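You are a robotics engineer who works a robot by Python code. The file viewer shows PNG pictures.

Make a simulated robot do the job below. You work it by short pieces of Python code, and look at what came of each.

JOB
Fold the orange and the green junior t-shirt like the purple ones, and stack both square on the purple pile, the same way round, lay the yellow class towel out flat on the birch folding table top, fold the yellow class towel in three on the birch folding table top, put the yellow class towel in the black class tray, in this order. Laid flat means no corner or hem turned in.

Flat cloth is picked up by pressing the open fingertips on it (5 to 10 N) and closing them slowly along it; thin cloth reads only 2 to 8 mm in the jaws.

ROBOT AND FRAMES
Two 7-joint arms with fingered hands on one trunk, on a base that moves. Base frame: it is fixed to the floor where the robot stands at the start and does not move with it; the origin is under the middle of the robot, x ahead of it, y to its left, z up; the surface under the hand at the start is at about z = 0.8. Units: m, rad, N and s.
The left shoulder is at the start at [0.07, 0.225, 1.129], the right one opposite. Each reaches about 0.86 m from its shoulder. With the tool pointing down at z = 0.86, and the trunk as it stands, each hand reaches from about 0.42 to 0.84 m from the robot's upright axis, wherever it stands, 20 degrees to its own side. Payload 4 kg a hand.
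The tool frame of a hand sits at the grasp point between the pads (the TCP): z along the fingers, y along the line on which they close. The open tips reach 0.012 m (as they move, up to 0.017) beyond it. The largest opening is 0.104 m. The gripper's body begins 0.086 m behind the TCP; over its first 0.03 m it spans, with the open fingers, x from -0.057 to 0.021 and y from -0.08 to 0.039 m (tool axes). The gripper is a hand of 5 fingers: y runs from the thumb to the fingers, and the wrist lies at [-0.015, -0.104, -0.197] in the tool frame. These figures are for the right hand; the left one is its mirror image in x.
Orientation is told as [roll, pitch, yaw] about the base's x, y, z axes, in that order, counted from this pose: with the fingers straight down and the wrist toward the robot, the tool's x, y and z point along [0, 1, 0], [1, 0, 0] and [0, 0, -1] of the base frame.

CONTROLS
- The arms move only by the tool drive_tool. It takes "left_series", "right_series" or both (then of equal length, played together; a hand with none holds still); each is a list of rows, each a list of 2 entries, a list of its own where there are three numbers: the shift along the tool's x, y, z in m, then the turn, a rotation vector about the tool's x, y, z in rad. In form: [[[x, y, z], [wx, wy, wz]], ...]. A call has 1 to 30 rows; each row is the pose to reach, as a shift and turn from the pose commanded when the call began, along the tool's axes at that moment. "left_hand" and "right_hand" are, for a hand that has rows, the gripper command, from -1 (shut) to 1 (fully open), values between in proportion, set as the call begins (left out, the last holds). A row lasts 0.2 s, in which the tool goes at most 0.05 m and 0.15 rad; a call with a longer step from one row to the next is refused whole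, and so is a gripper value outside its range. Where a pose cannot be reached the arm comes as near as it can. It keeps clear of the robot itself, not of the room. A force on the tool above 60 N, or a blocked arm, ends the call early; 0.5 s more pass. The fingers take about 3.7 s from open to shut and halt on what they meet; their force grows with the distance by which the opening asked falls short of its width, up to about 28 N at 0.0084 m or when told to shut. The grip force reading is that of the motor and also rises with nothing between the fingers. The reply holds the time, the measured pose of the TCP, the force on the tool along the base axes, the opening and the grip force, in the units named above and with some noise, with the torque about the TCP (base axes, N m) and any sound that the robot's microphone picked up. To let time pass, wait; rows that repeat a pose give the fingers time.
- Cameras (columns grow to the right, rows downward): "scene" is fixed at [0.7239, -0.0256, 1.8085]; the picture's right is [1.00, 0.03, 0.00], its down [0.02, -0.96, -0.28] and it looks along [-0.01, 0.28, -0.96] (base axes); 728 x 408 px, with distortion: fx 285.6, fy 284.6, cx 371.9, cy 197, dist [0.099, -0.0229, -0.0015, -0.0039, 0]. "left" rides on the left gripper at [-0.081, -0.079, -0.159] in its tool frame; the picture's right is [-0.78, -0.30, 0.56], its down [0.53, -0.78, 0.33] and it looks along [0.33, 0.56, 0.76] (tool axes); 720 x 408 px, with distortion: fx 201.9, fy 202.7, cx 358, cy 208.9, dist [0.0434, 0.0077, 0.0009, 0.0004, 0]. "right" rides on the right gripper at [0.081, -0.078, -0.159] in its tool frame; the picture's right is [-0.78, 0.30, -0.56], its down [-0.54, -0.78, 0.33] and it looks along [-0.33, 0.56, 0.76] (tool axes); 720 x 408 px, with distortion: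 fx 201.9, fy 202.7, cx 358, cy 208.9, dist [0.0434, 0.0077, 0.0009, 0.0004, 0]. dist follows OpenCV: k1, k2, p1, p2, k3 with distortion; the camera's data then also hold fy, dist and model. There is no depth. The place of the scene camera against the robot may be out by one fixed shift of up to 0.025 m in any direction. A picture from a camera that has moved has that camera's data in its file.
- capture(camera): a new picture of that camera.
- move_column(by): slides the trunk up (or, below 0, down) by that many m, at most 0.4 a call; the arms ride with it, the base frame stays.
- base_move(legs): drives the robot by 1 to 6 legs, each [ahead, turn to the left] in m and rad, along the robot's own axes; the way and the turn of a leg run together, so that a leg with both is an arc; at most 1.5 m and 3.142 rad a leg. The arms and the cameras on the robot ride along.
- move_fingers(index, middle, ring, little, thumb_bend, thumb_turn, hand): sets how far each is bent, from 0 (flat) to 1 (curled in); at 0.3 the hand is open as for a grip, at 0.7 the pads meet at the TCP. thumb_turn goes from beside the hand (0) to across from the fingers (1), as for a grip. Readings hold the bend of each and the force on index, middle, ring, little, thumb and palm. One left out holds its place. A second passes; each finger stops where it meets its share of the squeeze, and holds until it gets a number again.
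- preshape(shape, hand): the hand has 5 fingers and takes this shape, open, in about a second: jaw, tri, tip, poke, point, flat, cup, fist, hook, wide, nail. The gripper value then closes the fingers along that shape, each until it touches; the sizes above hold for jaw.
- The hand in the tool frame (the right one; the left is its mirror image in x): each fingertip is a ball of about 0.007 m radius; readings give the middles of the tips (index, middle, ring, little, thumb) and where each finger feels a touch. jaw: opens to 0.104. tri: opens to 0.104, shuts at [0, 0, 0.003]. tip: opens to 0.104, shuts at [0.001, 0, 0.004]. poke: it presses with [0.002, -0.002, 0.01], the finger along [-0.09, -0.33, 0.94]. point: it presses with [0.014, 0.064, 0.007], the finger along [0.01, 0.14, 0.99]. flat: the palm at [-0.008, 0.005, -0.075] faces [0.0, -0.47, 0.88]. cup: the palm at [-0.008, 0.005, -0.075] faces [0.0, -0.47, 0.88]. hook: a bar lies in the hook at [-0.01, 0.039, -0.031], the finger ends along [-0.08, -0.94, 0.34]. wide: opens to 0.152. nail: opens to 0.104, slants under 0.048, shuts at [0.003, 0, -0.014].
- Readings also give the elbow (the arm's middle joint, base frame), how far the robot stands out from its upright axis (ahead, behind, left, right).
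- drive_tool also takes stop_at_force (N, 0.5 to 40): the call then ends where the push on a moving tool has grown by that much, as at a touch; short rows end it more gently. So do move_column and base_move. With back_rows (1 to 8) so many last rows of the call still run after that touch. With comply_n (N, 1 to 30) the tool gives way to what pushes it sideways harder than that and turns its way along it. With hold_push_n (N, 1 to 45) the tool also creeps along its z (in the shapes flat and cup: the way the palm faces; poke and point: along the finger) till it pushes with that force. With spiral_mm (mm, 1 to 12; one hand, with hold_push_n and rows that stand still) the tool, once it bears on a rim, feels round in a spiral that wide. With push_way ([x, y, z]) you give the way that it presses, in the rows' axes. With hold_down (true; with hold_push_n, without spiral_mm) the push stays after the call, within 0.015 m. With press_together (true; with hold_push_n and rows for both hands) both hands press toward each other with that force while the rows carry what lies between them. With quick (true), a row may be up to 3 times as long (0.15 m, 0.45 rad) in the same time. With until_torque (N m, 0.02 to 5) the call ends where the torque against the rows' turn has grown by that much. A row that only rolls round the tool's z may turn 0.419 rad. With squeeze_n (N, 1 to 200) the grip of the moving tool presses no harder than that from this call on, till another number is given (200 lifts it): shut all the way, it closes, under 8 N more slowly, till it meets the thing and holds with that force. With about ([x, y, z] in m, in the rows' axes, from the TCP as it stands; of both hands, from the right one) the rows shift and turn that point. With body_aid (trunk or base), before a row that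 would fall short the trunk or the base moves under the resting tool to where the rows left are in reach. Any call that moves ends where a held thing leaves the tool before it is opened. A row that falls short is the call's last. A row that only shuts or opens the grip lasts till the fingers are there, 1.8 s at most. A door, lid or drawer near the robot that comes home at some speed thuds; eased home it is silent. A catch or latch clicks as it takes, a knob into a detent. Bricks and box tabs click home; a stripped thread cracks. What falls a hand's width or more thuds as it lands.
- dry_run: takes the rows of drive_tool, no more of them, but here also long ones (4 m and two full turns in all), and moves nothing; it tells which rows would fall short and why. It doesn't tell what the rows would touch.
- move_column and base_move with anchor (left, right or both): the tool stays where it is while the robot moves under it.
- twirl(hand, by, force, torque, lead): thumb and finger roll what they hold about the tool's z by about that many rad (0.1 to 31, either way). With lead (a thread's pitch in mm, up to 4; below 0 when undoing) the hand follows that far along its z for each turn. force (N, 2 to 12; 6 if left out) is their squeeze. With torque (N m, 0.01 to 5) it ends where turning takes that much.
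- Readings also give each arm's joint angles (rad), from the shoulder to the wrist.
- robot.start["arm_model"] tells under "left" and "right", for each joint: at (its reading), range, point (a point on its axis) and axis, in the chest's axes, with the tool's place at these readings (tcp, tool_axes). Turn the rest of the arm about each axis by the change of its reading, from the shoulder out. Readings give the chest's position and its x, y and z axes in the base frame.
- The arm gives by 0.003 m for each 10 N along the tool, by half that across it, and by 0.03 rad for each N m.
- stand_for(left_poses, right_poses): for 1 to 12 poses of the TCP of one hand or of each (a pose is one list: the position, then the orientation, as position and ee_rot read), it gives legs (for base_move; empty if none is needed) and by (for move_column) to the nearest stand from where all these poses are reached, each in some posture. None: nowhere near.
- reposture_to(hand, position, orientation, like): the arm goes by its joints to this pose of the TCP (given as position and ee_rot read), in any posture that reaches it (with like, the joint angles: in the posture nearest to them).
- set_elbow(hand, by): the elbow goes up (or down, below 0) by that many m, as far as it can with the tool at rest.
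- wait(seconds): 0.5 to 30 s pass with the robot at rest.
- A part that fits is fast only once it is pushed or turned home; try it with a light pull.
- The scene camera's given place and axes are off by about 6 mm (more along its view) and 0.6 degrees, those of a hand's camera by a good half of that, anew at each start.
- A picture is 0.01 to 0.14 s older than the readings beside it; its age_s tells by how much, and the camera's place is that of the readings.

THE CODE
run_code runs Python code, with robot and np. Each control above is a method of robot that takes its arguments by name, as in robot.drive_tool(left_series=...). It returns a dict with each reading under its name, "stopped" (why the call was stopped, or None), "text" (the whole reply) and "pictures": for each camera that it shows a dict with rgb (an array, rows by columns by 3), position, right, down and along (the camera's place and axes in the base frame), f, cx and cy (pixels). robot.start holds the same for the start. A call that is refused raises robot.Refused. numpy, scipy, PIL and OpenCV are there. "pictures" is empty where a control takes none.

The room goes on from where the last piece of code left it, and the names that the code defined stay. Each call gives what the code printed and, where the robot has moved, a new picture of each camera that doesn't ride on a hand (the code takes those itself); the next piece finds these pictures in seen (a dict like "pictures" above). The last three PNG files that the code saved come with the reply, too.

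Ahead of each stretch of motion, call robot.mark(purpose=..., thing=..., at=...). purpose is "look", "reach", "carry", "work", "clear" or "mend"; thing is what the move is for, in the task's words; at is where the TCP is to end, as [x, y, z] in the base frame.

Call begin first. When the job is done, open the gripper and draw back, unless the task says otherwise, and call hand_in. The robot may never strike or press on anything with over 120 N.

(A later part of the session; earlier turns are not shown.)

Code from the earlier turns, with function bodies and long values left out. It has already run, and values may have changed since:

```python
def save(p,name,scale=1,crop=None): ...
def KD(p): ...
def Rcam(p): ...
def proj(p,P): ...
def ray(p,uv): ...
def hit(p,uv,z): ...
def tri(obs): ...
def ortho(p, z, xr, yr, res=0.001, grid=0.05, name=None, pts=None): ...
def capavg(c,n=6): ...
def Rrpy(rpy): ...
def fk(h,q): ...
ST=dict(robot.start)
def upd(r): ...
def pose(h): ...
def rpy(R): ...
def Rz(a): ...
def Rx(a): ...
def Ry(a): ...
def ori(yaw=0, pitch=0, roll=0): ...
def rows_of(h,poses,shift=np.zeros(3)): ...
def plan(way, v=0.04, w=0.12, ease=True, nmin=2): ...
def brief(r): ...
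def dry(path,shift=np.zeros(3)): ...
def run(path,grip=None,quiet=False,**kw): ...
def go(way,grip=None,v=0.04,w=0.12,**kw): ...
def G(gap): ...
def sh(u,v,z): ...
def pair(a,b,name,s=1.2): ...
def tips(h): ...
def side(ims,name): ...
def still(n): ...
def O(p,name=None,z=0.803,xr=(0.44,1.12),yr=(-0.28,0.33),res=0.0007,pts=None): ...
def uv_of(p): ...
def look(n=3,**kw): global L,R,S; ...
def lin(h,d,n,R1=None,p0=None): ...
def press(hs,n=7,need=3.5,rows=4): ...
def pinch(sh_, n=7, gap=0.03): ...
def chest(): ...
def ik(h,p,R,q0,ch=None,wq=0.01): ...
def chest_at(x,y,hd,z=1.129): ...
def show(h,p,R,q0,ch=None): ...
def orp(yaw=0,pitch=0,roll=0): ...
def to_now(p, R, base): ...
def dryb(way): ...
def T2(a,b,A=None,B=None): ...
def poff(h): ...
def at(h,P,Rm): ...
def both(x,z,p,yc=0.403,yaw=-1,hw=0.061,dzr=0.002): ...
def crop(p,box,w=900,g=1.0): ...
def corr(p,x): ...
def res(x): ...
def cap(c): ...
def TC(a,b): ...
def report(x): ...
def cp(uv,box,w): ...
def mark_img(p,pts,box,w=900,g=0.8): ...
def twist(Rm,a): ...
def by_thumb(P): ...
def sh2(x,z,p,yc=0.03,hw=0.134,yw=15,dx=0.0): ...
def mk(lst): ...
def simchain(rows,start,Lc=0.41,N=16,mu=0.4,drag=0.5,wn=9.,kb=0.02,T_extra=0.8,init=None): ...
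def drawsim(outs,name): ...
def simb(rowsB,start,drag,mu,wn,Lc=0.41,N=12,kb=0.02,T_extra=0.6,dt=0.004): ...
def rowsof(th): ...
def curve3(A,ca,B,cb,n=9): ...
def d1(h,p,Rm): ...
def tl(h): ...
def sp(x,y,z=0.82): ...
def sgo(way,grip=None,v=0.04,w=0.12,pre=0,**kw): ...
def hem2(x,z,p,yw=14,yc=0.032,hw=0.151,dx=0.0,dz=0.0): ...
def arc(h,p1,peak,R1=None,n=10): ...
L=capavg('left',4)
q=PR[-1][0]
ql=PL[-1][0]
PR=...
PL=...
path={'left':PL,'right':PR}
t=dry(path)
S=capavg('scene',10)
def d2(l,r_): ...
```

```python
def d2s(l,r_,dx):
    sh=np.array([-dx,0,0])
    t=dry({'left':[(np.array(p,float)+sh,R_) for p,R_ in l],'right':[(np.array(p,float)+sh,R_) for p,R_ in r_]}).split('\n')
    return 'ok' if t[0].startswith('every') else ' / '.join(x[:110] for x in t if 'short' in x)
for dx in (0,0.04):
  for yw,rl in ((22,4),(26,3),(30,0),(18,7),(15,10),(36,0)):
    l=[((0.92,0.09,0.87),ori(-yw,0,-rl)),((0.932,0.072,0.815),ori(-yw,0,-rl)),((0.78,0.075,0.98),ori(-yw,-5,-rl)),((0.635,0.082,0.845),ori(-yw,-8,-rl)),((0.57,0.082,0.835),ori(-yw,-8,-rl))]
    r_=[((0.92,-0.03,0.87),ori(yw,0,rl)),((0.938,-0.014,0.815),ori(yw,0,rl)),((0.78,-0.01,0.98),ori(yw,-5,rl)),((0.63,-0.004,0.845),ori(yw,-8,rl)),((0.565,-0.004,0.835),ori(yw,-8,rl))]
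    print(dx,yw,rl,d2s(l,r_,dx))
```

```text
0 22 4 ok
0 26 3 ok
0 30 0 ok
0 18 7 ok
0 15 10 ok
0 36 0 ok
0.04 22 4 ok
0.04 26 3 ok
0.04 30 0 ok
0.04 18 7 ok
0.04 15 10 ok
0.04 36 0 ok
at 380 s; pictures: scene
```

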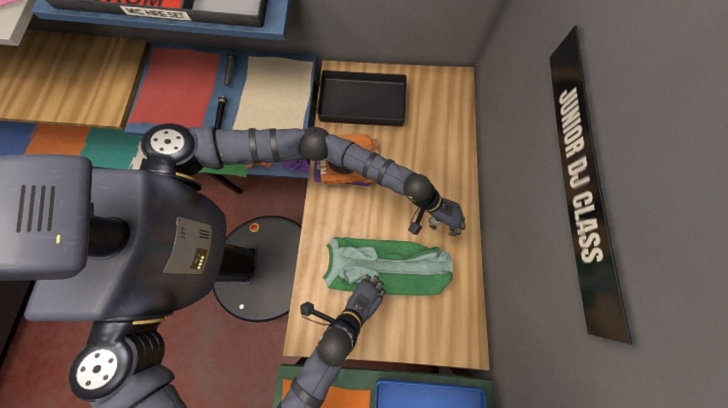

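```python
robot.mark(purpose='reach',thing='green junior t-shirt',at=[0.938,-0.016,0.815])
w={'left':[((0.932,0.10,0.89),ori(-22,3,-7)),((0.932,0.078,0.86),ori(-28,1,-6)),((0.932,0.074,0.821),ori(-28,1,-6))],
   'right':[((0.86,-0.04,0.905),ori(36,4,4)),((0.934,-0.02,0.865),ori(28,1,6)),((0.938,-0.017,0.821),ori(28,1,6))]}
r=sgo(w,v=0.035)
print(tips('left'),tips('right'))
press(['left','right'],n=8,need=4.5)
pinch({'left':-0.01,'right':-0.01},n=8,gap=0.038)
print(tl('left'),tl('right'))
look()
```

```text
t=382.3 stop=None
 l p=[0.9319, 0.0733, 0.8219] rpy=[-5.9, -1.2, -28.0] F=[1.7, 0.6, -0.3] gap=0.0377 gf=0.2 ff=[0.1, 0.0, 0.0, 0.0, 0.1, 0.0] el=[0.557, 0.245, 1.051]
 r p=[0.9374, -0.0172, 0.8208] rpy=[6.3, -1.2, 28.0] F=[-1.0, 1.0, 1.6] gap=0.0364 gf=0.0 ff=[0.0, 0.0, 0.0, 0.0, 0.0, 0.1] el=[0.562, -0.176, 1.063]
[[0.95232871 0.05517226 0.81980172]
 [0.95851274 0.07072962 0.81733873]
 [0.96682989 0.0847397  0.81919149]
 [0.97666475 0.09985687 0.82963499]
 [0.90908444 0.08601176 0.8174783 ]] [[ 9.56421914e-01 -2.01246693e-04  8.17362095e-01]
 [ 9.64325505e-01 -1.52107795e-02  8.16090418e-01]
 [ 9.72961183e-01 -2.87650106e-02  8.18170777e-01]
 [ 9.82552129e-01 -4.32181385e-02  8.28776946e-01]
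 [ 9.14818855e-01 -2.86677020e-02  8.16799535e-01]]
t=384.5 stop=None
 l p=[0.9312, 0.0727, 0.816] rpy=[-5.7, -1.4, -27.9] F=[0.4, 2.8, 7.7] gap=0.0343 gf=0.0 ff=[0.0, 0.0, 0.0, 0.0, 0.0, 0.0] el=[0.557, 0.236, 1.052]
 r p=[0.9375, -0.0164, 0.816] rpy=[6.1, -1.7, 27.9] F=[-1.1, 0.7, 8.1] gap=0.0351 gf=0.2 ff=[0.0, 0.0, 0.1, 0.0, 0.1, 0.1] el=[0.561, -0.17, 1.06]
t=386.9 stop=None
 l p=[0.9221, 0.0753, 0.8158] rpy=[-5.9, -1.7, -28.1] F=[0.4, -0.5, 9.2] gap=0.0008 gf=28.6 ff=[0.0, 0.0, 0.0, 0.0, 0.1, 0.0] el=[0.554, 0.268, 1.035]
 r p=[0.9278, -0.0184, 0.8171] rpy=[6.1, -1.5, 28.0] F=[1.1, 3.0, 5.7] gap=0.0000 gf=28.1 ff=[0.0, 0.1, 0.1, 0.0, 0.0, 0.1] el=[0.559, -0.199, 1.058]
[[-0.0062, 0.0093, 0.0053], [0.0115, 0.0103, 0.0042], [-0.0001, -0.0087, 0.0028]] [[0.0074, 0.0064, 0.0048], [-0.0122, 0.0078, 0.0046], [0.0011, -0.01, 0.0033]]
at 387 s; pictures: scene, a.png, b.png, c.png
```

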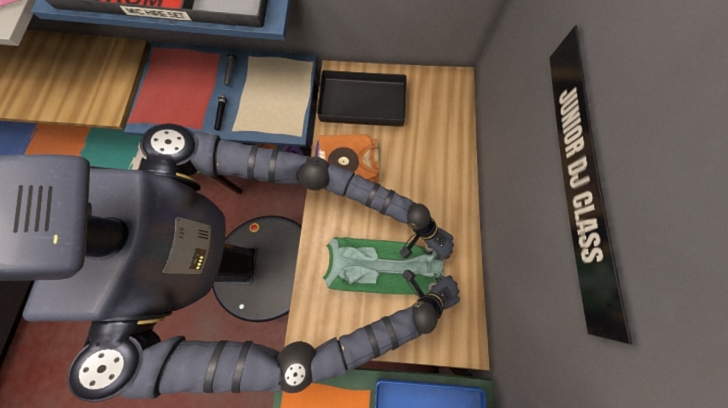

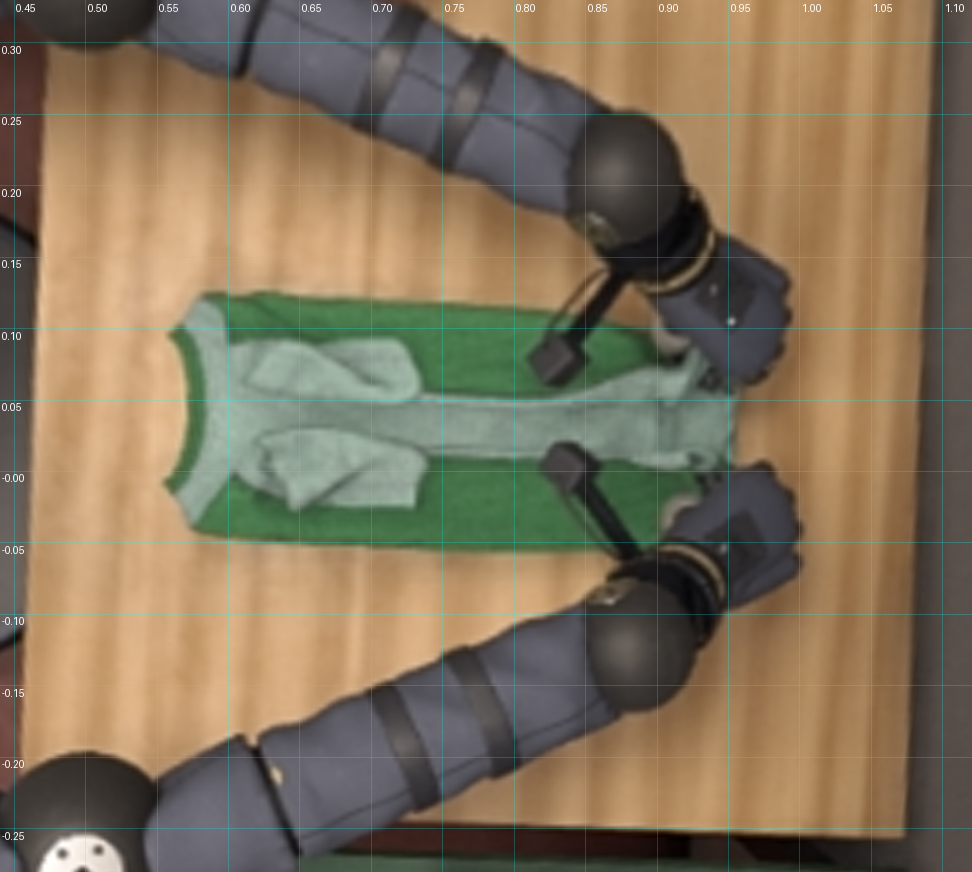

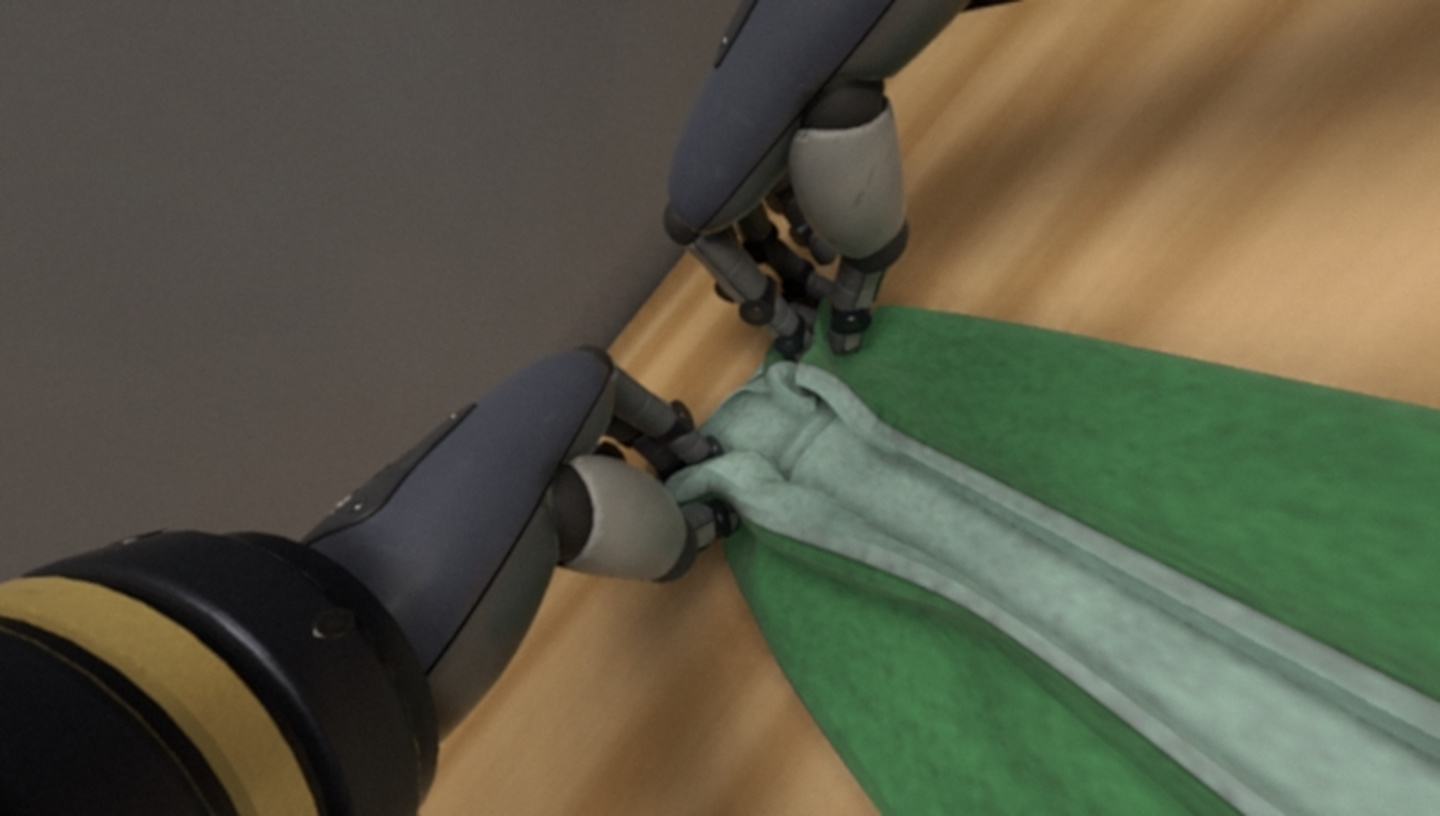

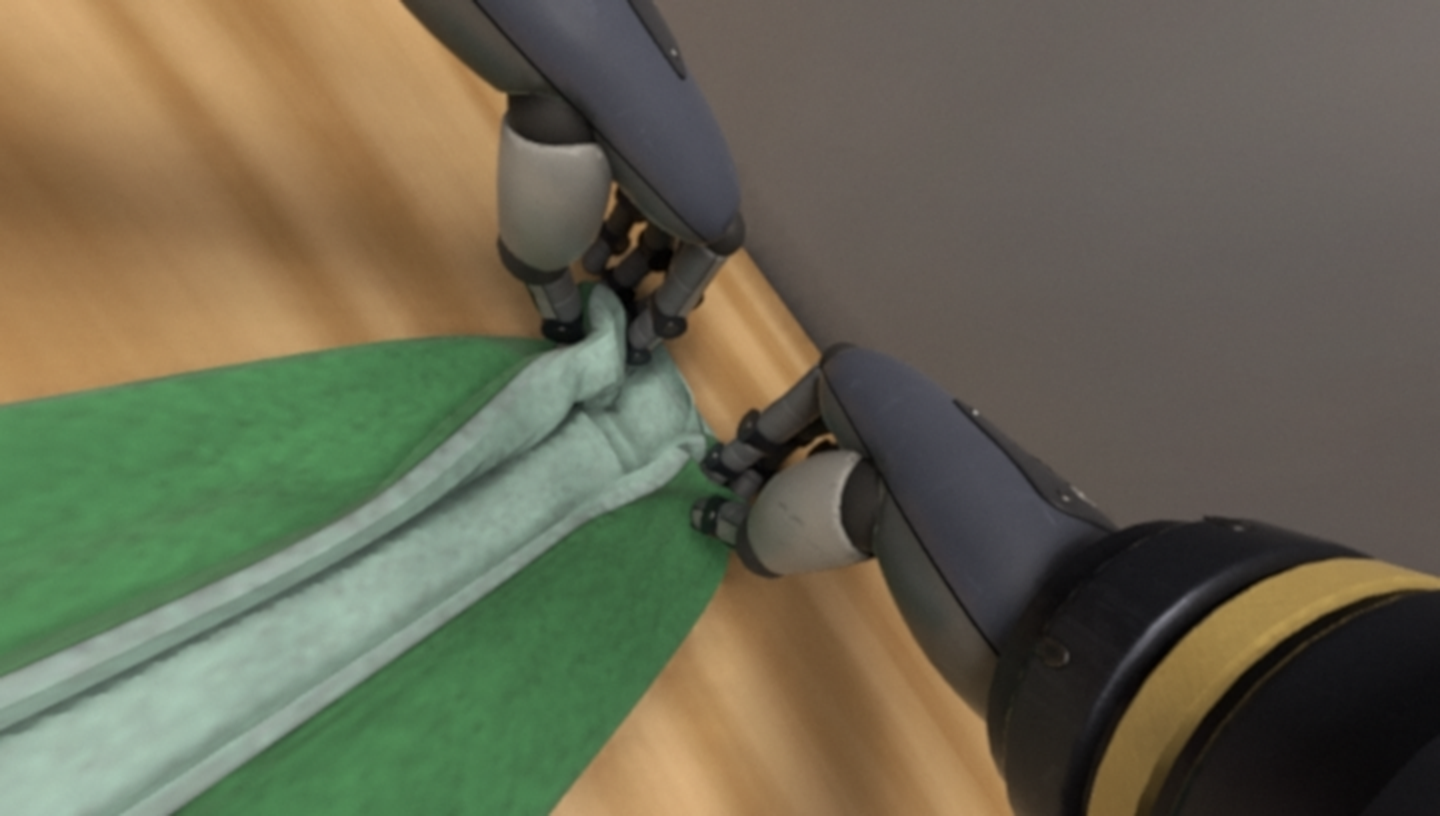

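```python
import time, inspect
print(pose('left'),pose('right'))
look()
```

```text
(array([0.9221, 0.0753, 0.8158]), array([[ 0.47085284,  0.88193584, -0.02206305],
       [ 0.87620521, -0.47041412, -0.10476152],
       [-0.10277171,  0.0299955 , -0.99425261]])) (array([ 0.9278, -0.0184,  0.8171]), array([[-0.46950784,  0.88250467, -0.02734764],
       [ 0.87645007,  0.46958456,  0.10642189],
       [ 0.10675985,  0.02599707, -0.99394491]]))
at 387 s; pictures: a.png, b.png, c.png
```

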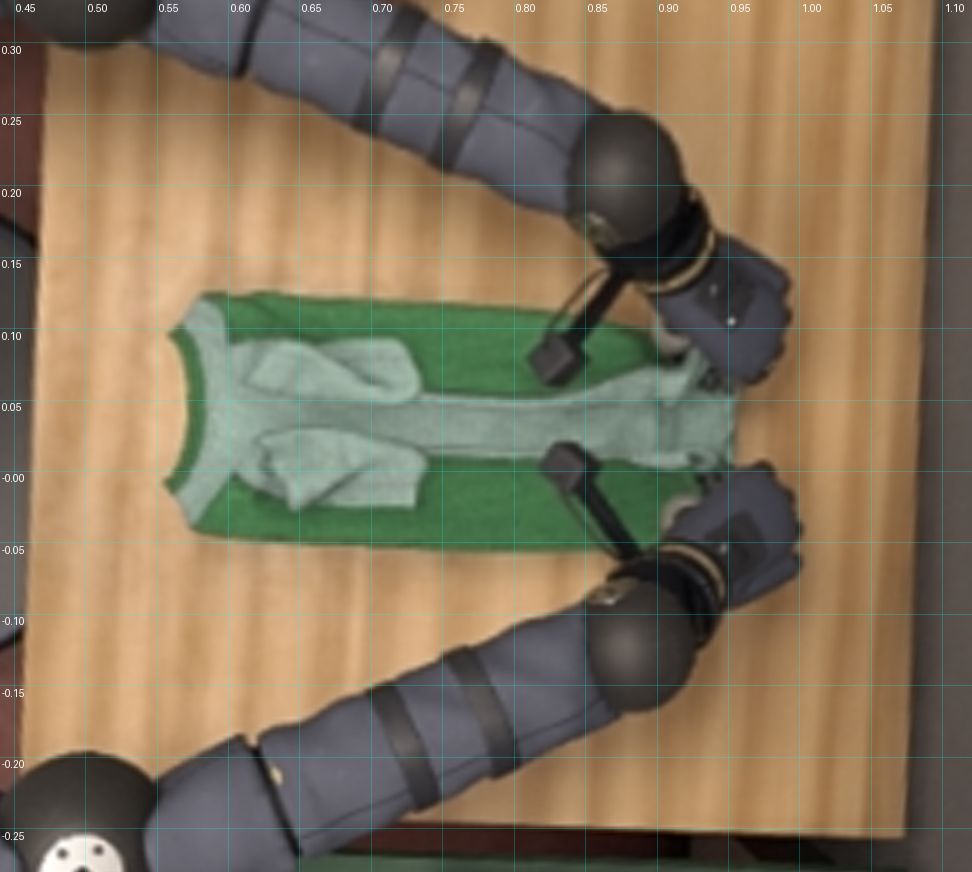

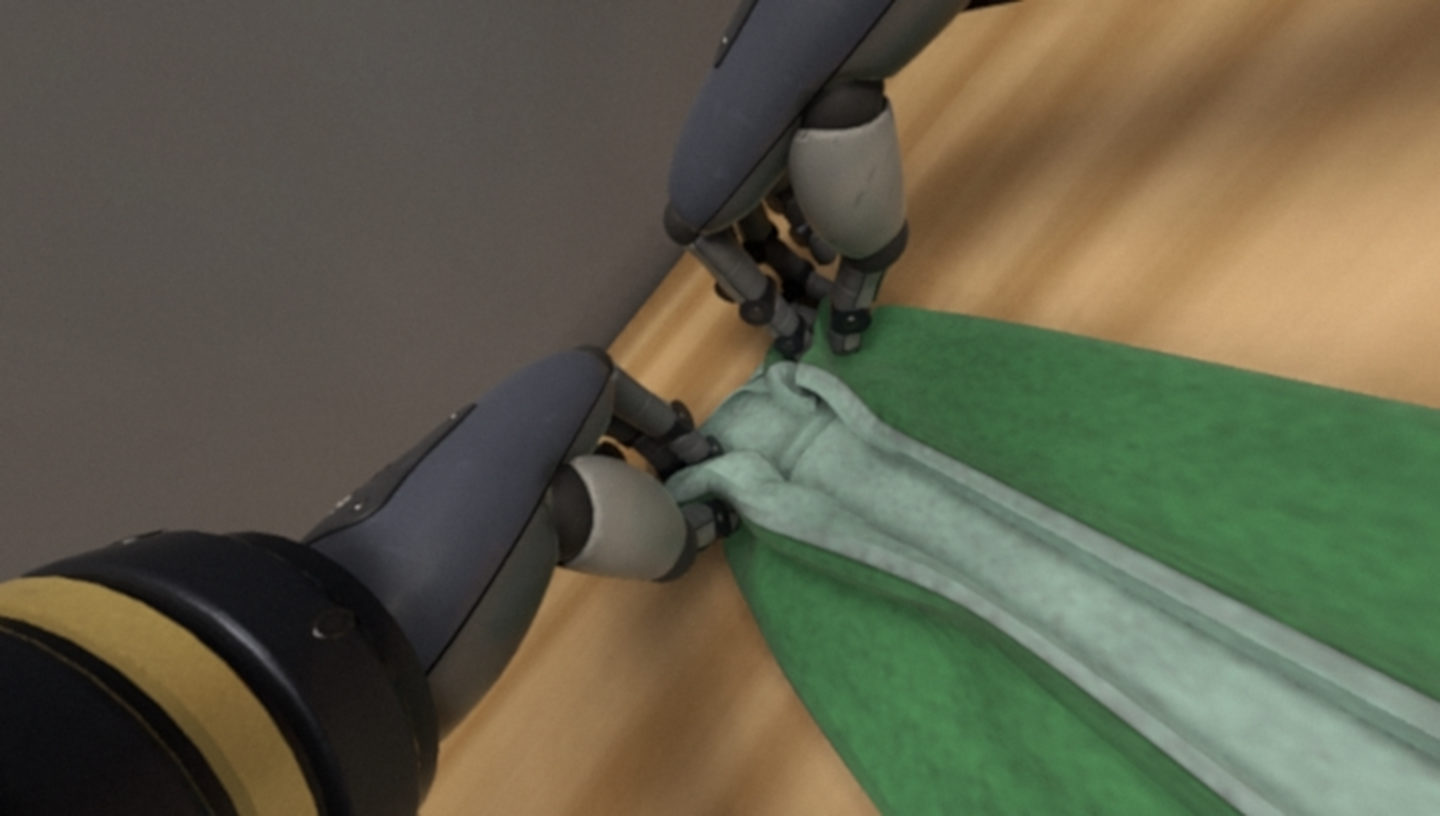

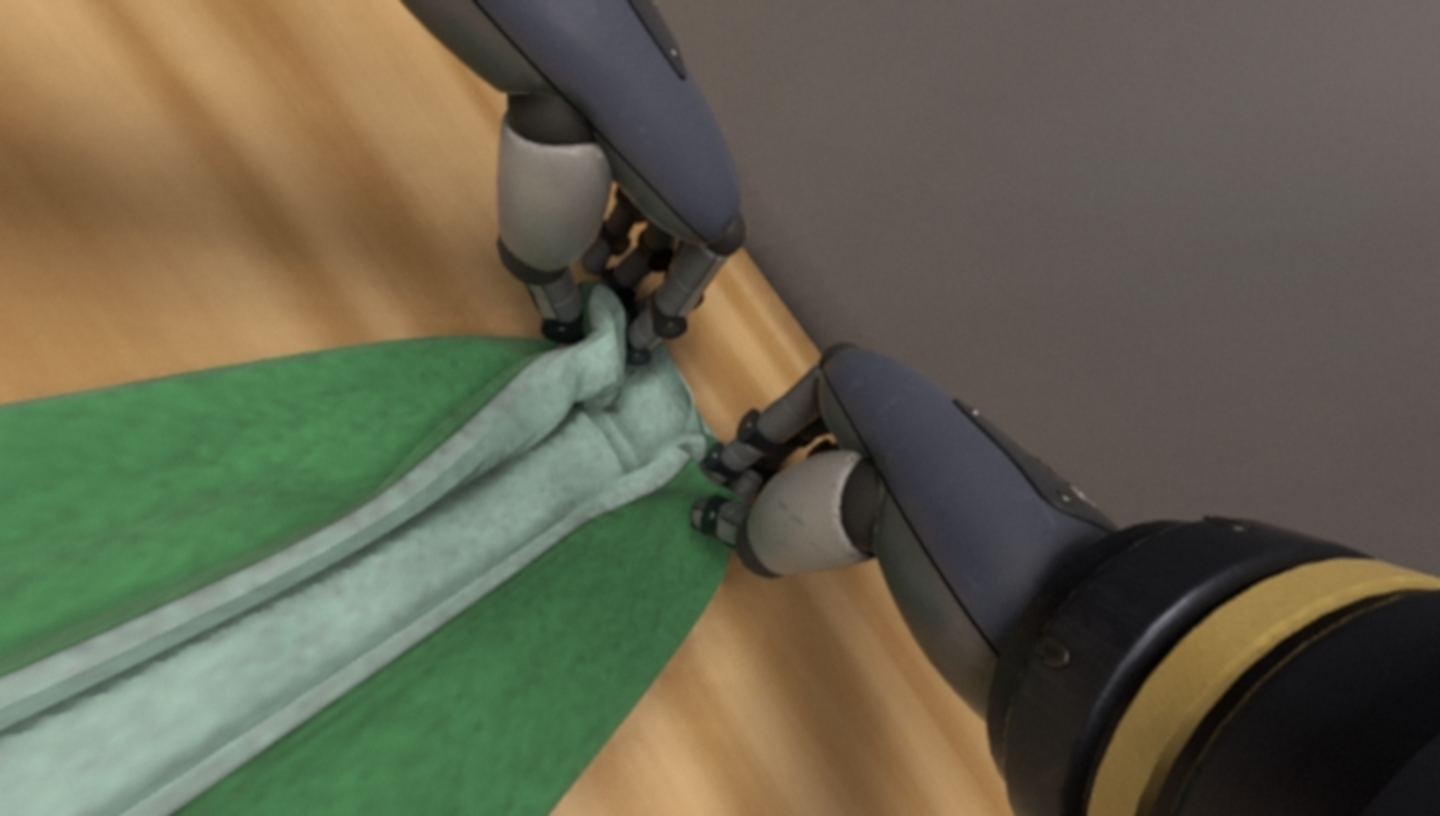

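```python
robot.mark(purpose='work',thing='green junior t-shirt',at=[0.652,0.035,0.85])
path={'left':arc('left',(0.649,0.083,0.850),0.935,ori(-28,-8,-6),16),'right':arc('right',(0.654,-0.010,0.851),0.936,ori(28,-8,6),16)}
t=dry(path);print(t)
if t.startswith('every'):
    run(path)
print(tl('left'),tl('right'))
look()
```

```text
every row is in reach
left fingertips at the last pose, as now bent (base frame): [[0.654, 0.074, 0.84], [0.663, 0.09, 0.839], [0.664, 0.108, 0.842], [0.674, 0.12, 0.853], [0.642, 0.088, 0.844]]
right fingertips at the last pose, as now bent (base frame): [[0.657, -0.004, 0.842], [0.667, -0.019, 0.841], [0.668, -0.035, 0.843], [0.678, -0.049, 0.854], [0.645, -0.016, 0.846]]
t=390.5 stop=None
 l p=[0.6499, 0.0837, 0.8461] rpy=[-6.2, 8.5, -27.8] F=[1.4, 0.6, 0.7] gap=0.0000 gf=28.5 ff=[0.0, 0.0, 0.1, 0.0, 0.0, 0.0] el=[0.495, 0.436, 0.993]
 r p=[0.6549, -0.0119, 0.8476] rpy=[6.2, 8.4, 27.8] F=[-1.8, 1.3, 3.7] gap=0.0000 gf=27.8 ff=[0.0, 0.0, 0.0, 0.0, 0.0, 0.0] el=[0.502, -0.368, 1.104]
[[-0.0062, 0.0093, 0.0053], [0.0123, 0.0089, 0.0041], [-0.0001, -0.0087, 0.0028]] [[0.0065, 0.006, 0.0048], [-0.0123, 0.0078, 0.0041], [0.0009, -0.0108, 0.0025]]
at 391 s; pictures: scene, a.png, b.png, c.png
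```

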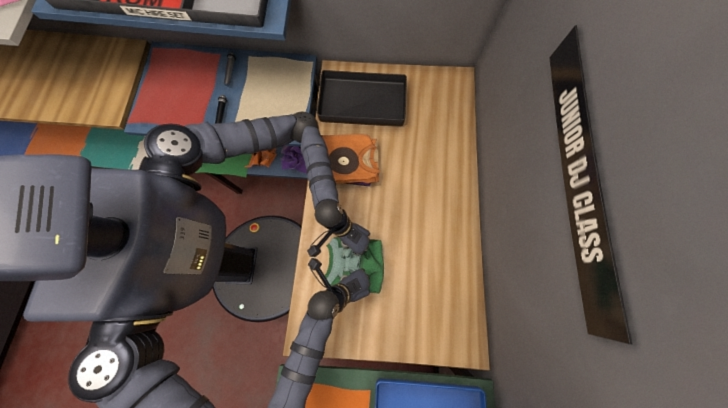

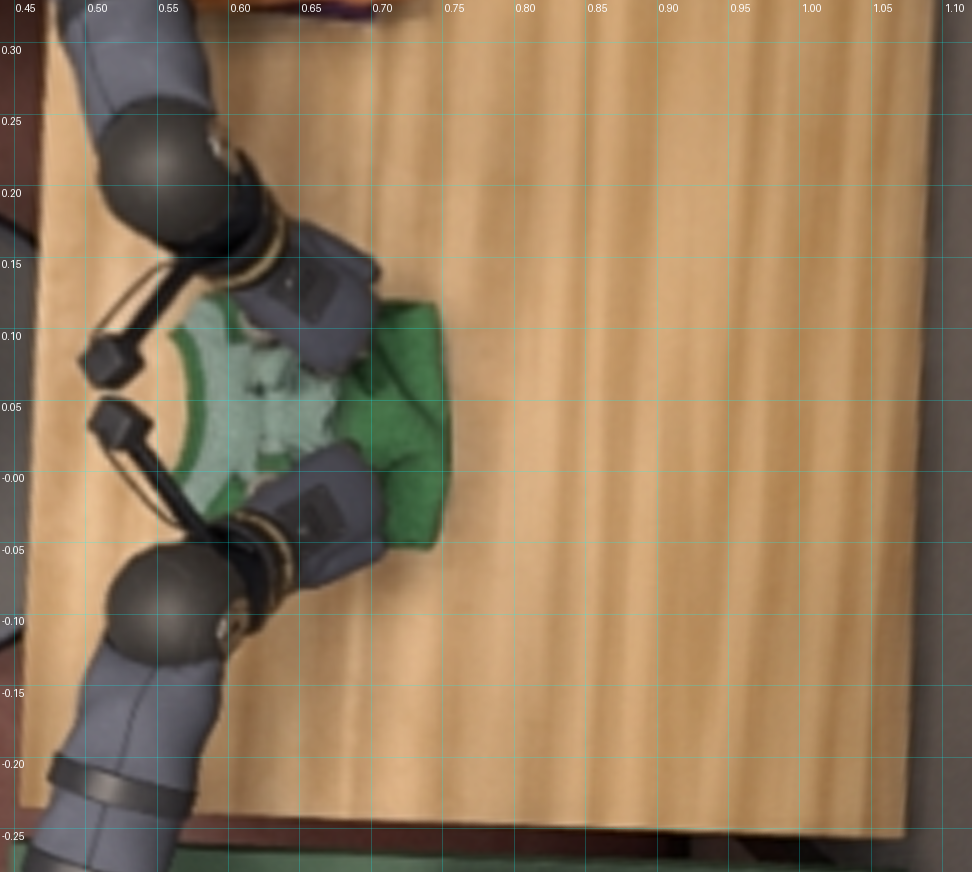

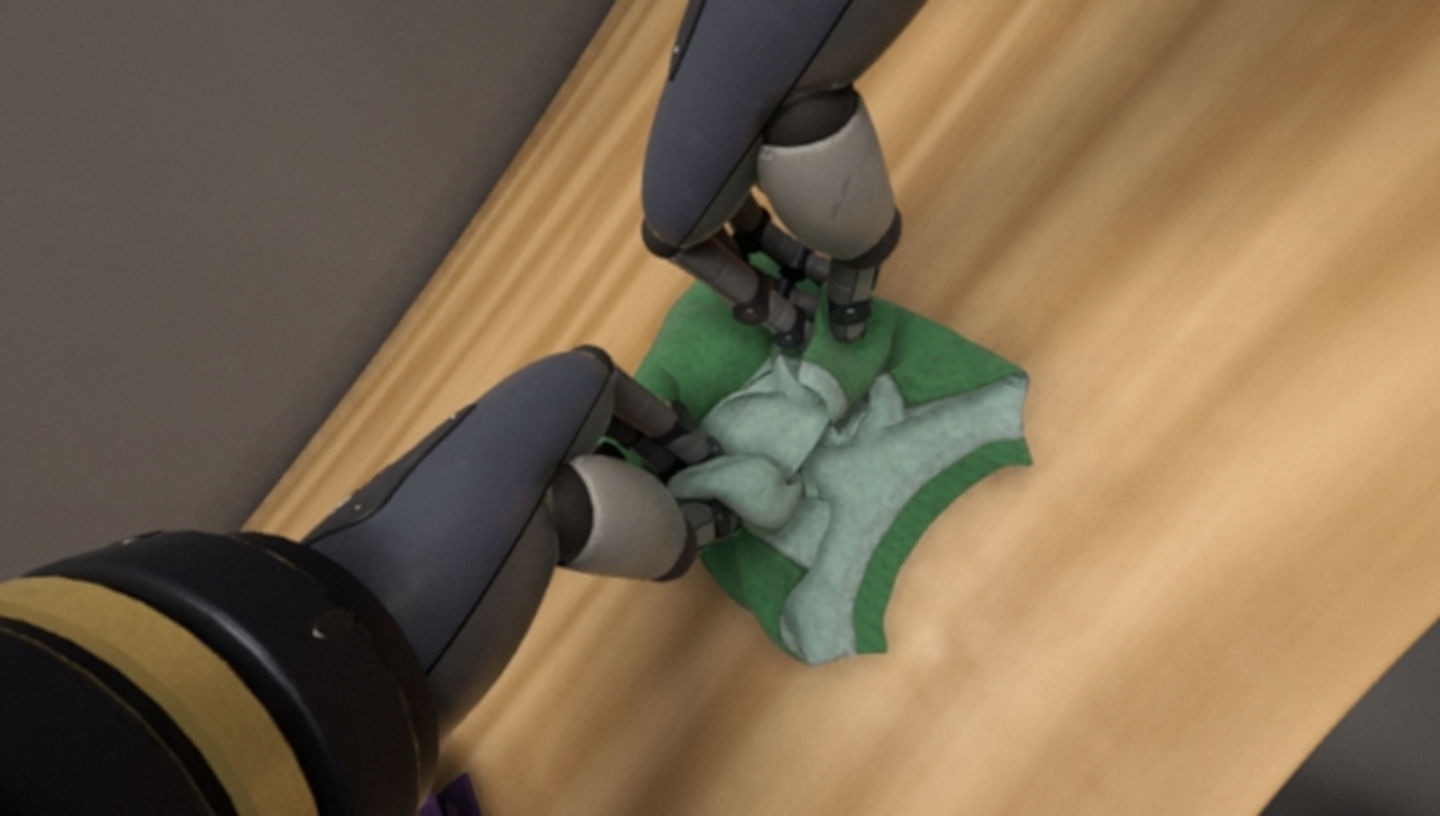

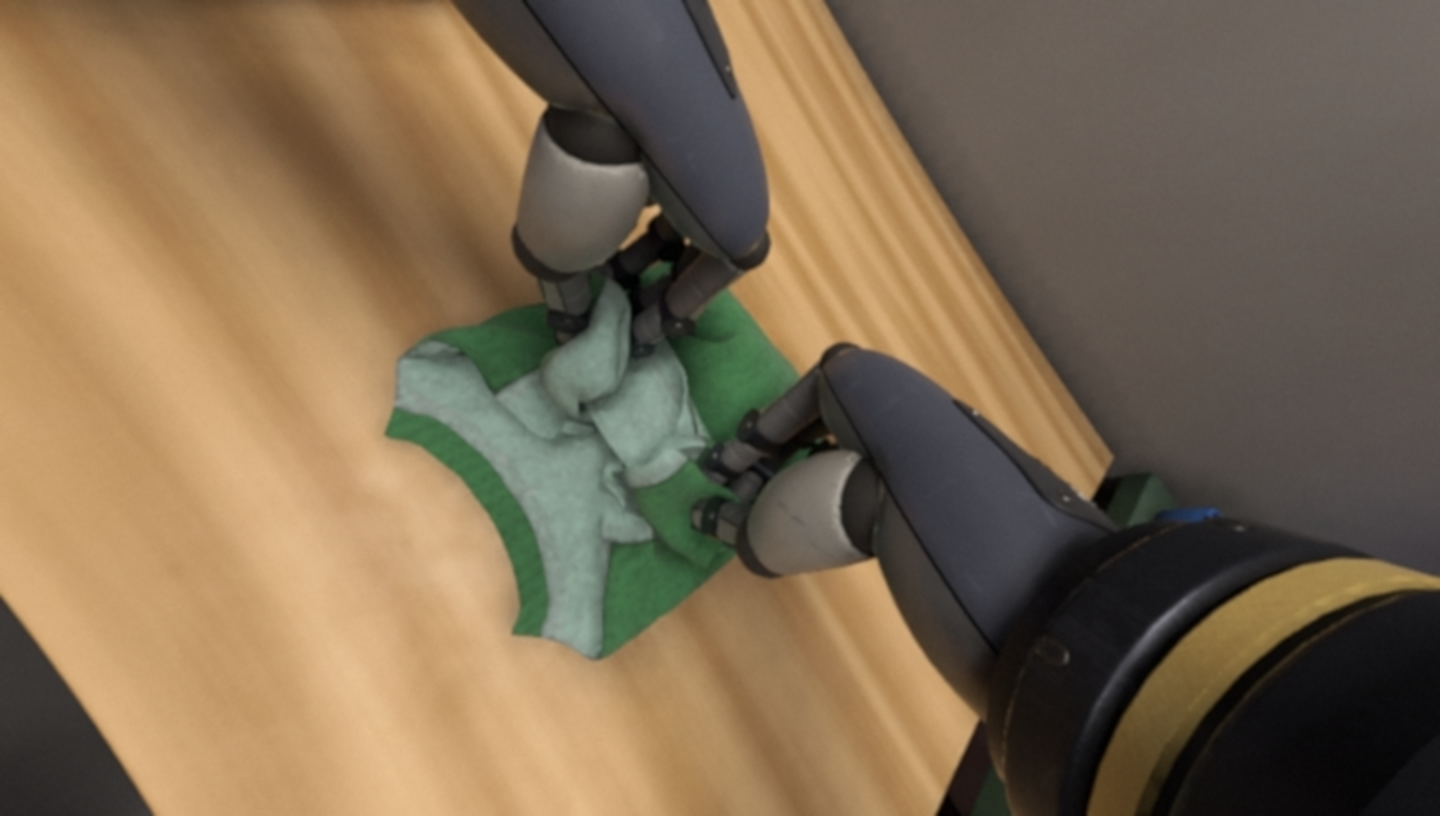

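```python
def hf(x,z,p,yc=0.034,hw=0.048):
    return ((x-0.0025,yc+hw,z),ori(-28,p,-6)),((x+0.0025,yc-hw,z+0.001),ori(28,p,6))
robot.mark(purpose='mend',thing='green junior t-shirt',at=[0.72,0.034,0.875])
way=mk([hf(0.695,0.905,2),hf(0.77,0.945,12),hf(0.835,0.93,22,0.031),hf(0.785,0.905,32,0.032),hf(0.725,0.876,30)])
print(dry(plan(mk([hf(0.695,0.905,2),hf(0.77,0.945,12),hf(0.835,0.93,22,0.031),hf(0.785,0.905,32,0.032),hf(0.725,0.876,30),hf(0.66,0.852,20)]),0.025))[:300])
sgo(way,v=0.025)
print(tl('left'),tl('right'))
look()
```

```text
every row is in reach
left fingertips at the last pose, as now bent (base frame): [[0.663, 0.072, 0.851], [0.672, 0.088, 0.85], [0.673, 0.104, 0.849], [0.678, 0.12, 0.86], [0.651, 0.085, 0.846]]
right fingertips at the last pose, as now bent (base frame): [[0.666, -0.005, 0.851], [0.675, -0.02, 0.85
t=395.1 stop=None
 l p=[0.7219, 0.0818, 0.8758] rpy=[-6.0, -30.1, -28.1] F=[0.9, 1.1, 1.9] gap=0.0000 gf=27.8 ff=[0.1, 0.0, 0.1, 0.0, 0.0, 0.0] el=[0.423, 0.467, 0.93]
 r p=[0.7276, -0.0141, 0.8765] rpy=[5.9, -29.9, 28.1] F=[-0.9, 2.7, 2.2] gap=0.0000 gf=28.2 ff=[0.0, 0.0, 0.0, 0.1, 0.1, 0.0] el=[0.435, -0.408, 1.011]
[[-0.0066, 0.0096, 0.0044], [0.0118, 0.0105, 0.0049], [-0.0001, -0.0062, 0.0035]] [[0.0075, 0.0061, 0.0046], [-0.0121, 0.0082, 0.0033], [0.0012, -0.0093, 0.0024]]
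at 396 s; pictures: scene, a.png, b.png, c.png
```

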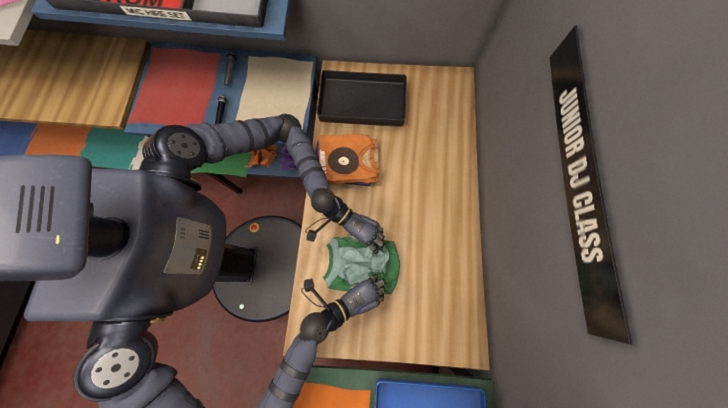

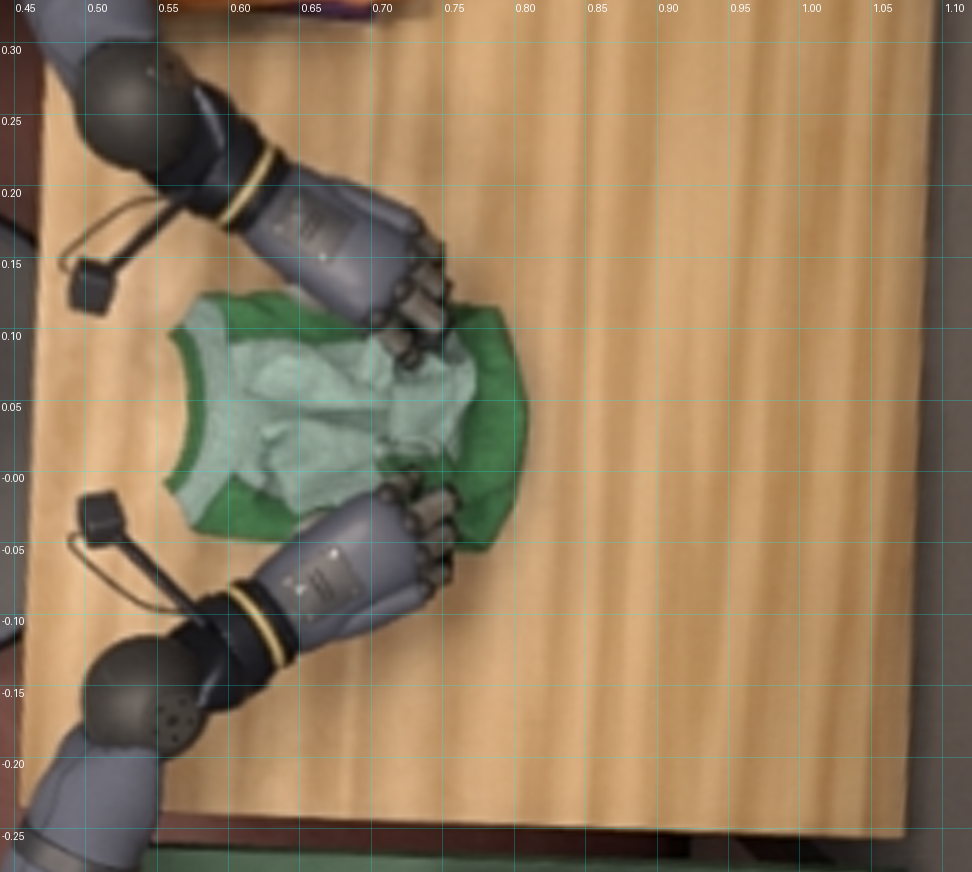

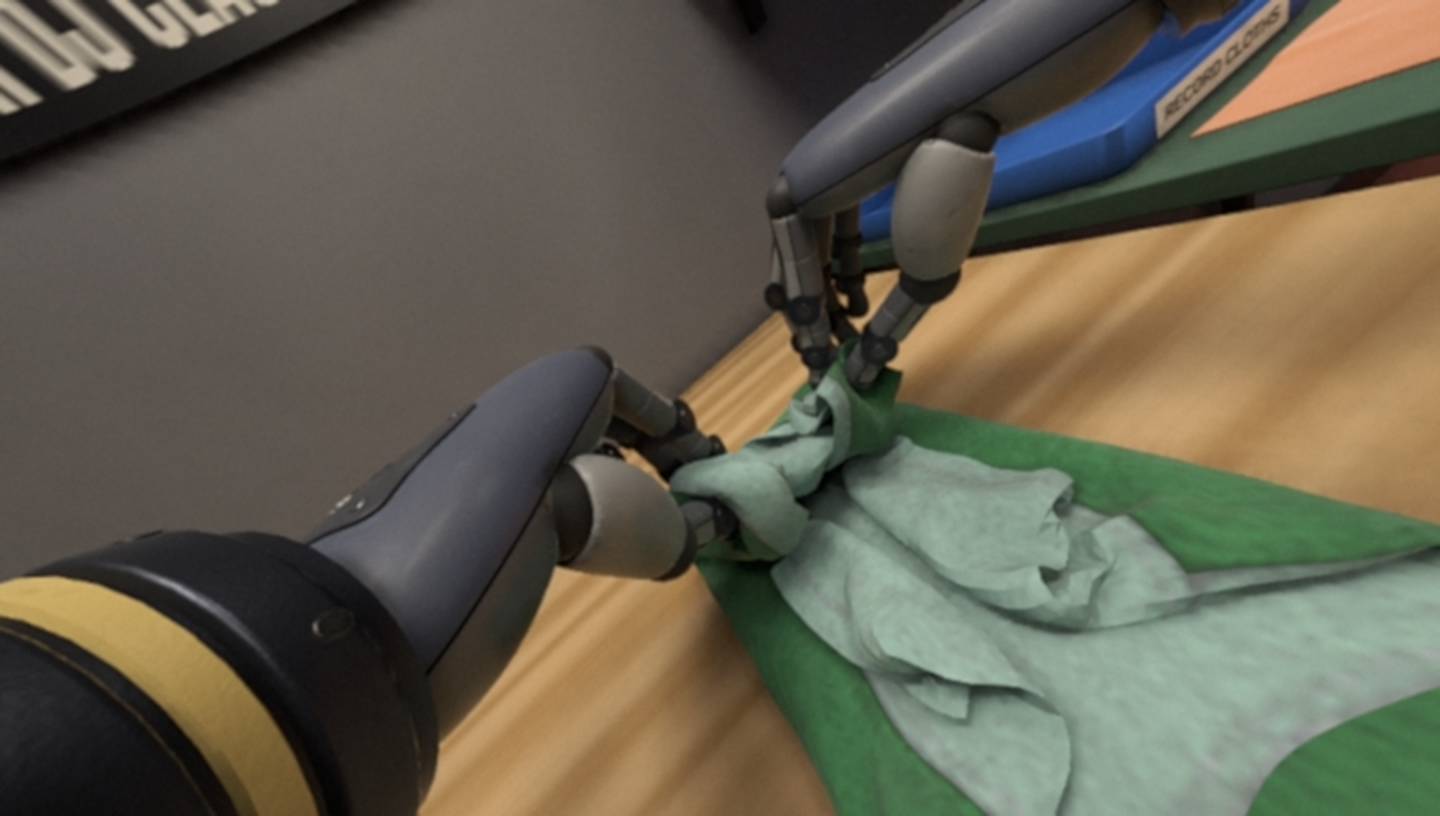

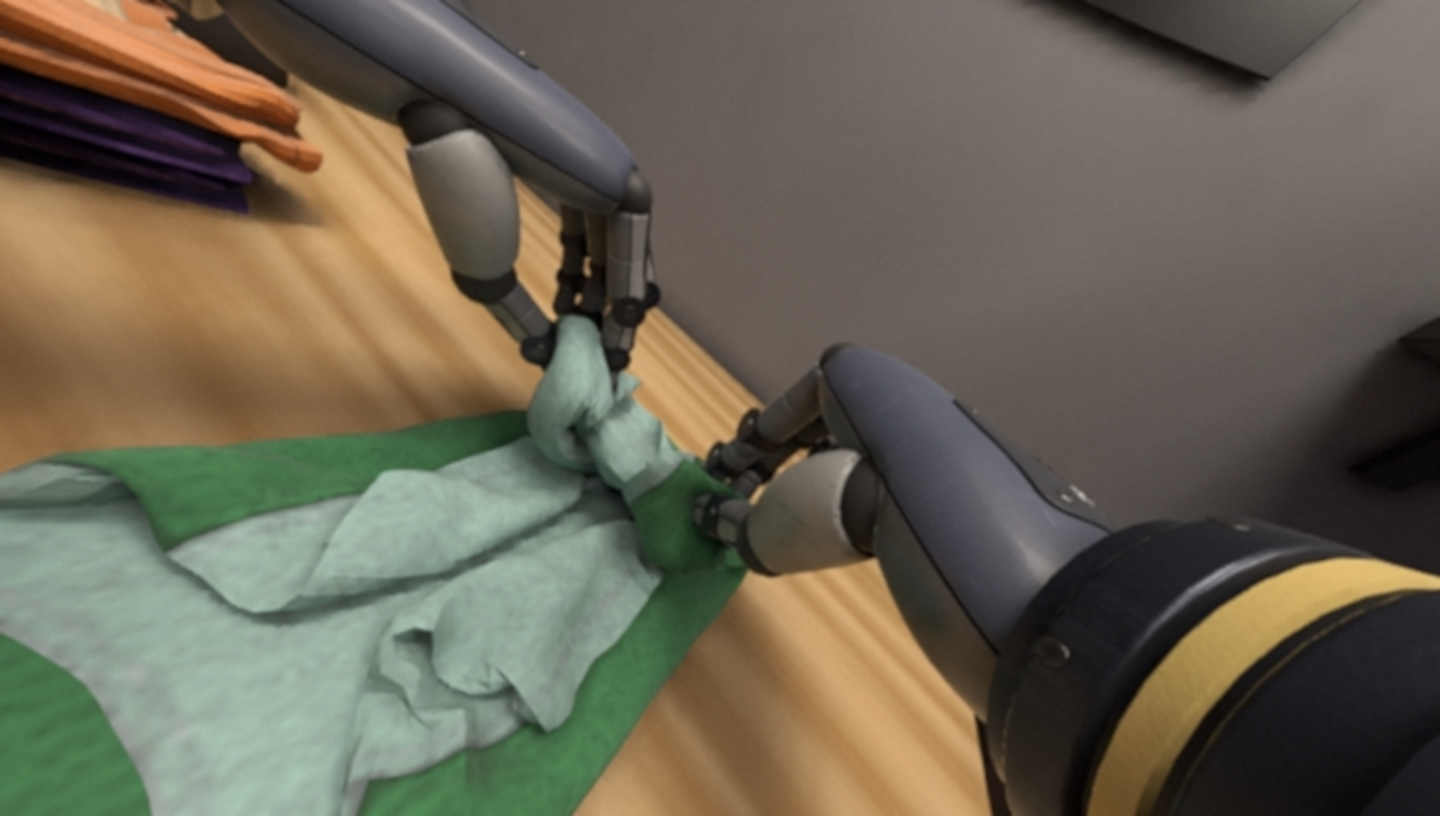

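```python
robot.mark(purpose='work',thing='green junior t-shirt',at=[0.672,0.034,0.85])
sgo(mk([hf(0.69,0.862,20,0.035,0.050),hf(0.672,0.851,5,0.035,0.052)]),v=0.02)
print(tl('left'),tl('right'));print(np.round(tips('left'),3),np.round(tips('right'),3))
look()
```

```text
t=398.5 stop=None
 l p=[0.6696, 0.0873, 0.8515] rpy=[-5.8, -4.9, -28.0] F=[0.1, 1.3, -0.3] gap=0.0000 gf=27.9 ff=[0.1, 0.0, 0.0, 0.0, 0.1, 0.0] el=[0.463, 0.452, 0.96]
 r p=[0.6743, -0.0161, 0.8522] rpy=[5.8, -5.0, 28.1] F=[0.2, 0.0, 1.4] gap=0.0000 gf=28.4 ff=[0.0, 0.1, 0.1, 0.0, 0.0, 0.0] el=[0.471, -0.393, 1.057]
[[-0.0071, 0.0098, 0.0056], [0.0118, 0.0095, 0.004], [0.0004, -0.0084, 0.0029]] [[0.0075, 0.0061, 0.0046], [-0.0122, 0.0076, 0.0038], [0.0014, -0.0097, 0.0032]]
[[0.675 0.076 0.847]
 [0.684 0.093 0.847]
 [0.683 0.11  0.848]
 [0.692 0.124 0.859]
 [0.662 0.091 0.848]] [[ 0.676 -0.006  0.849]
 [ 0.687 -0.023  0.848]
 [ 0.688 -0.039  0.849]
 [ 0.695 -0.054  0.86 ]
 [ 0.665 -0.019  0.848]]
at 399 s; pictures: scene, a.png, b.png, c.png
```

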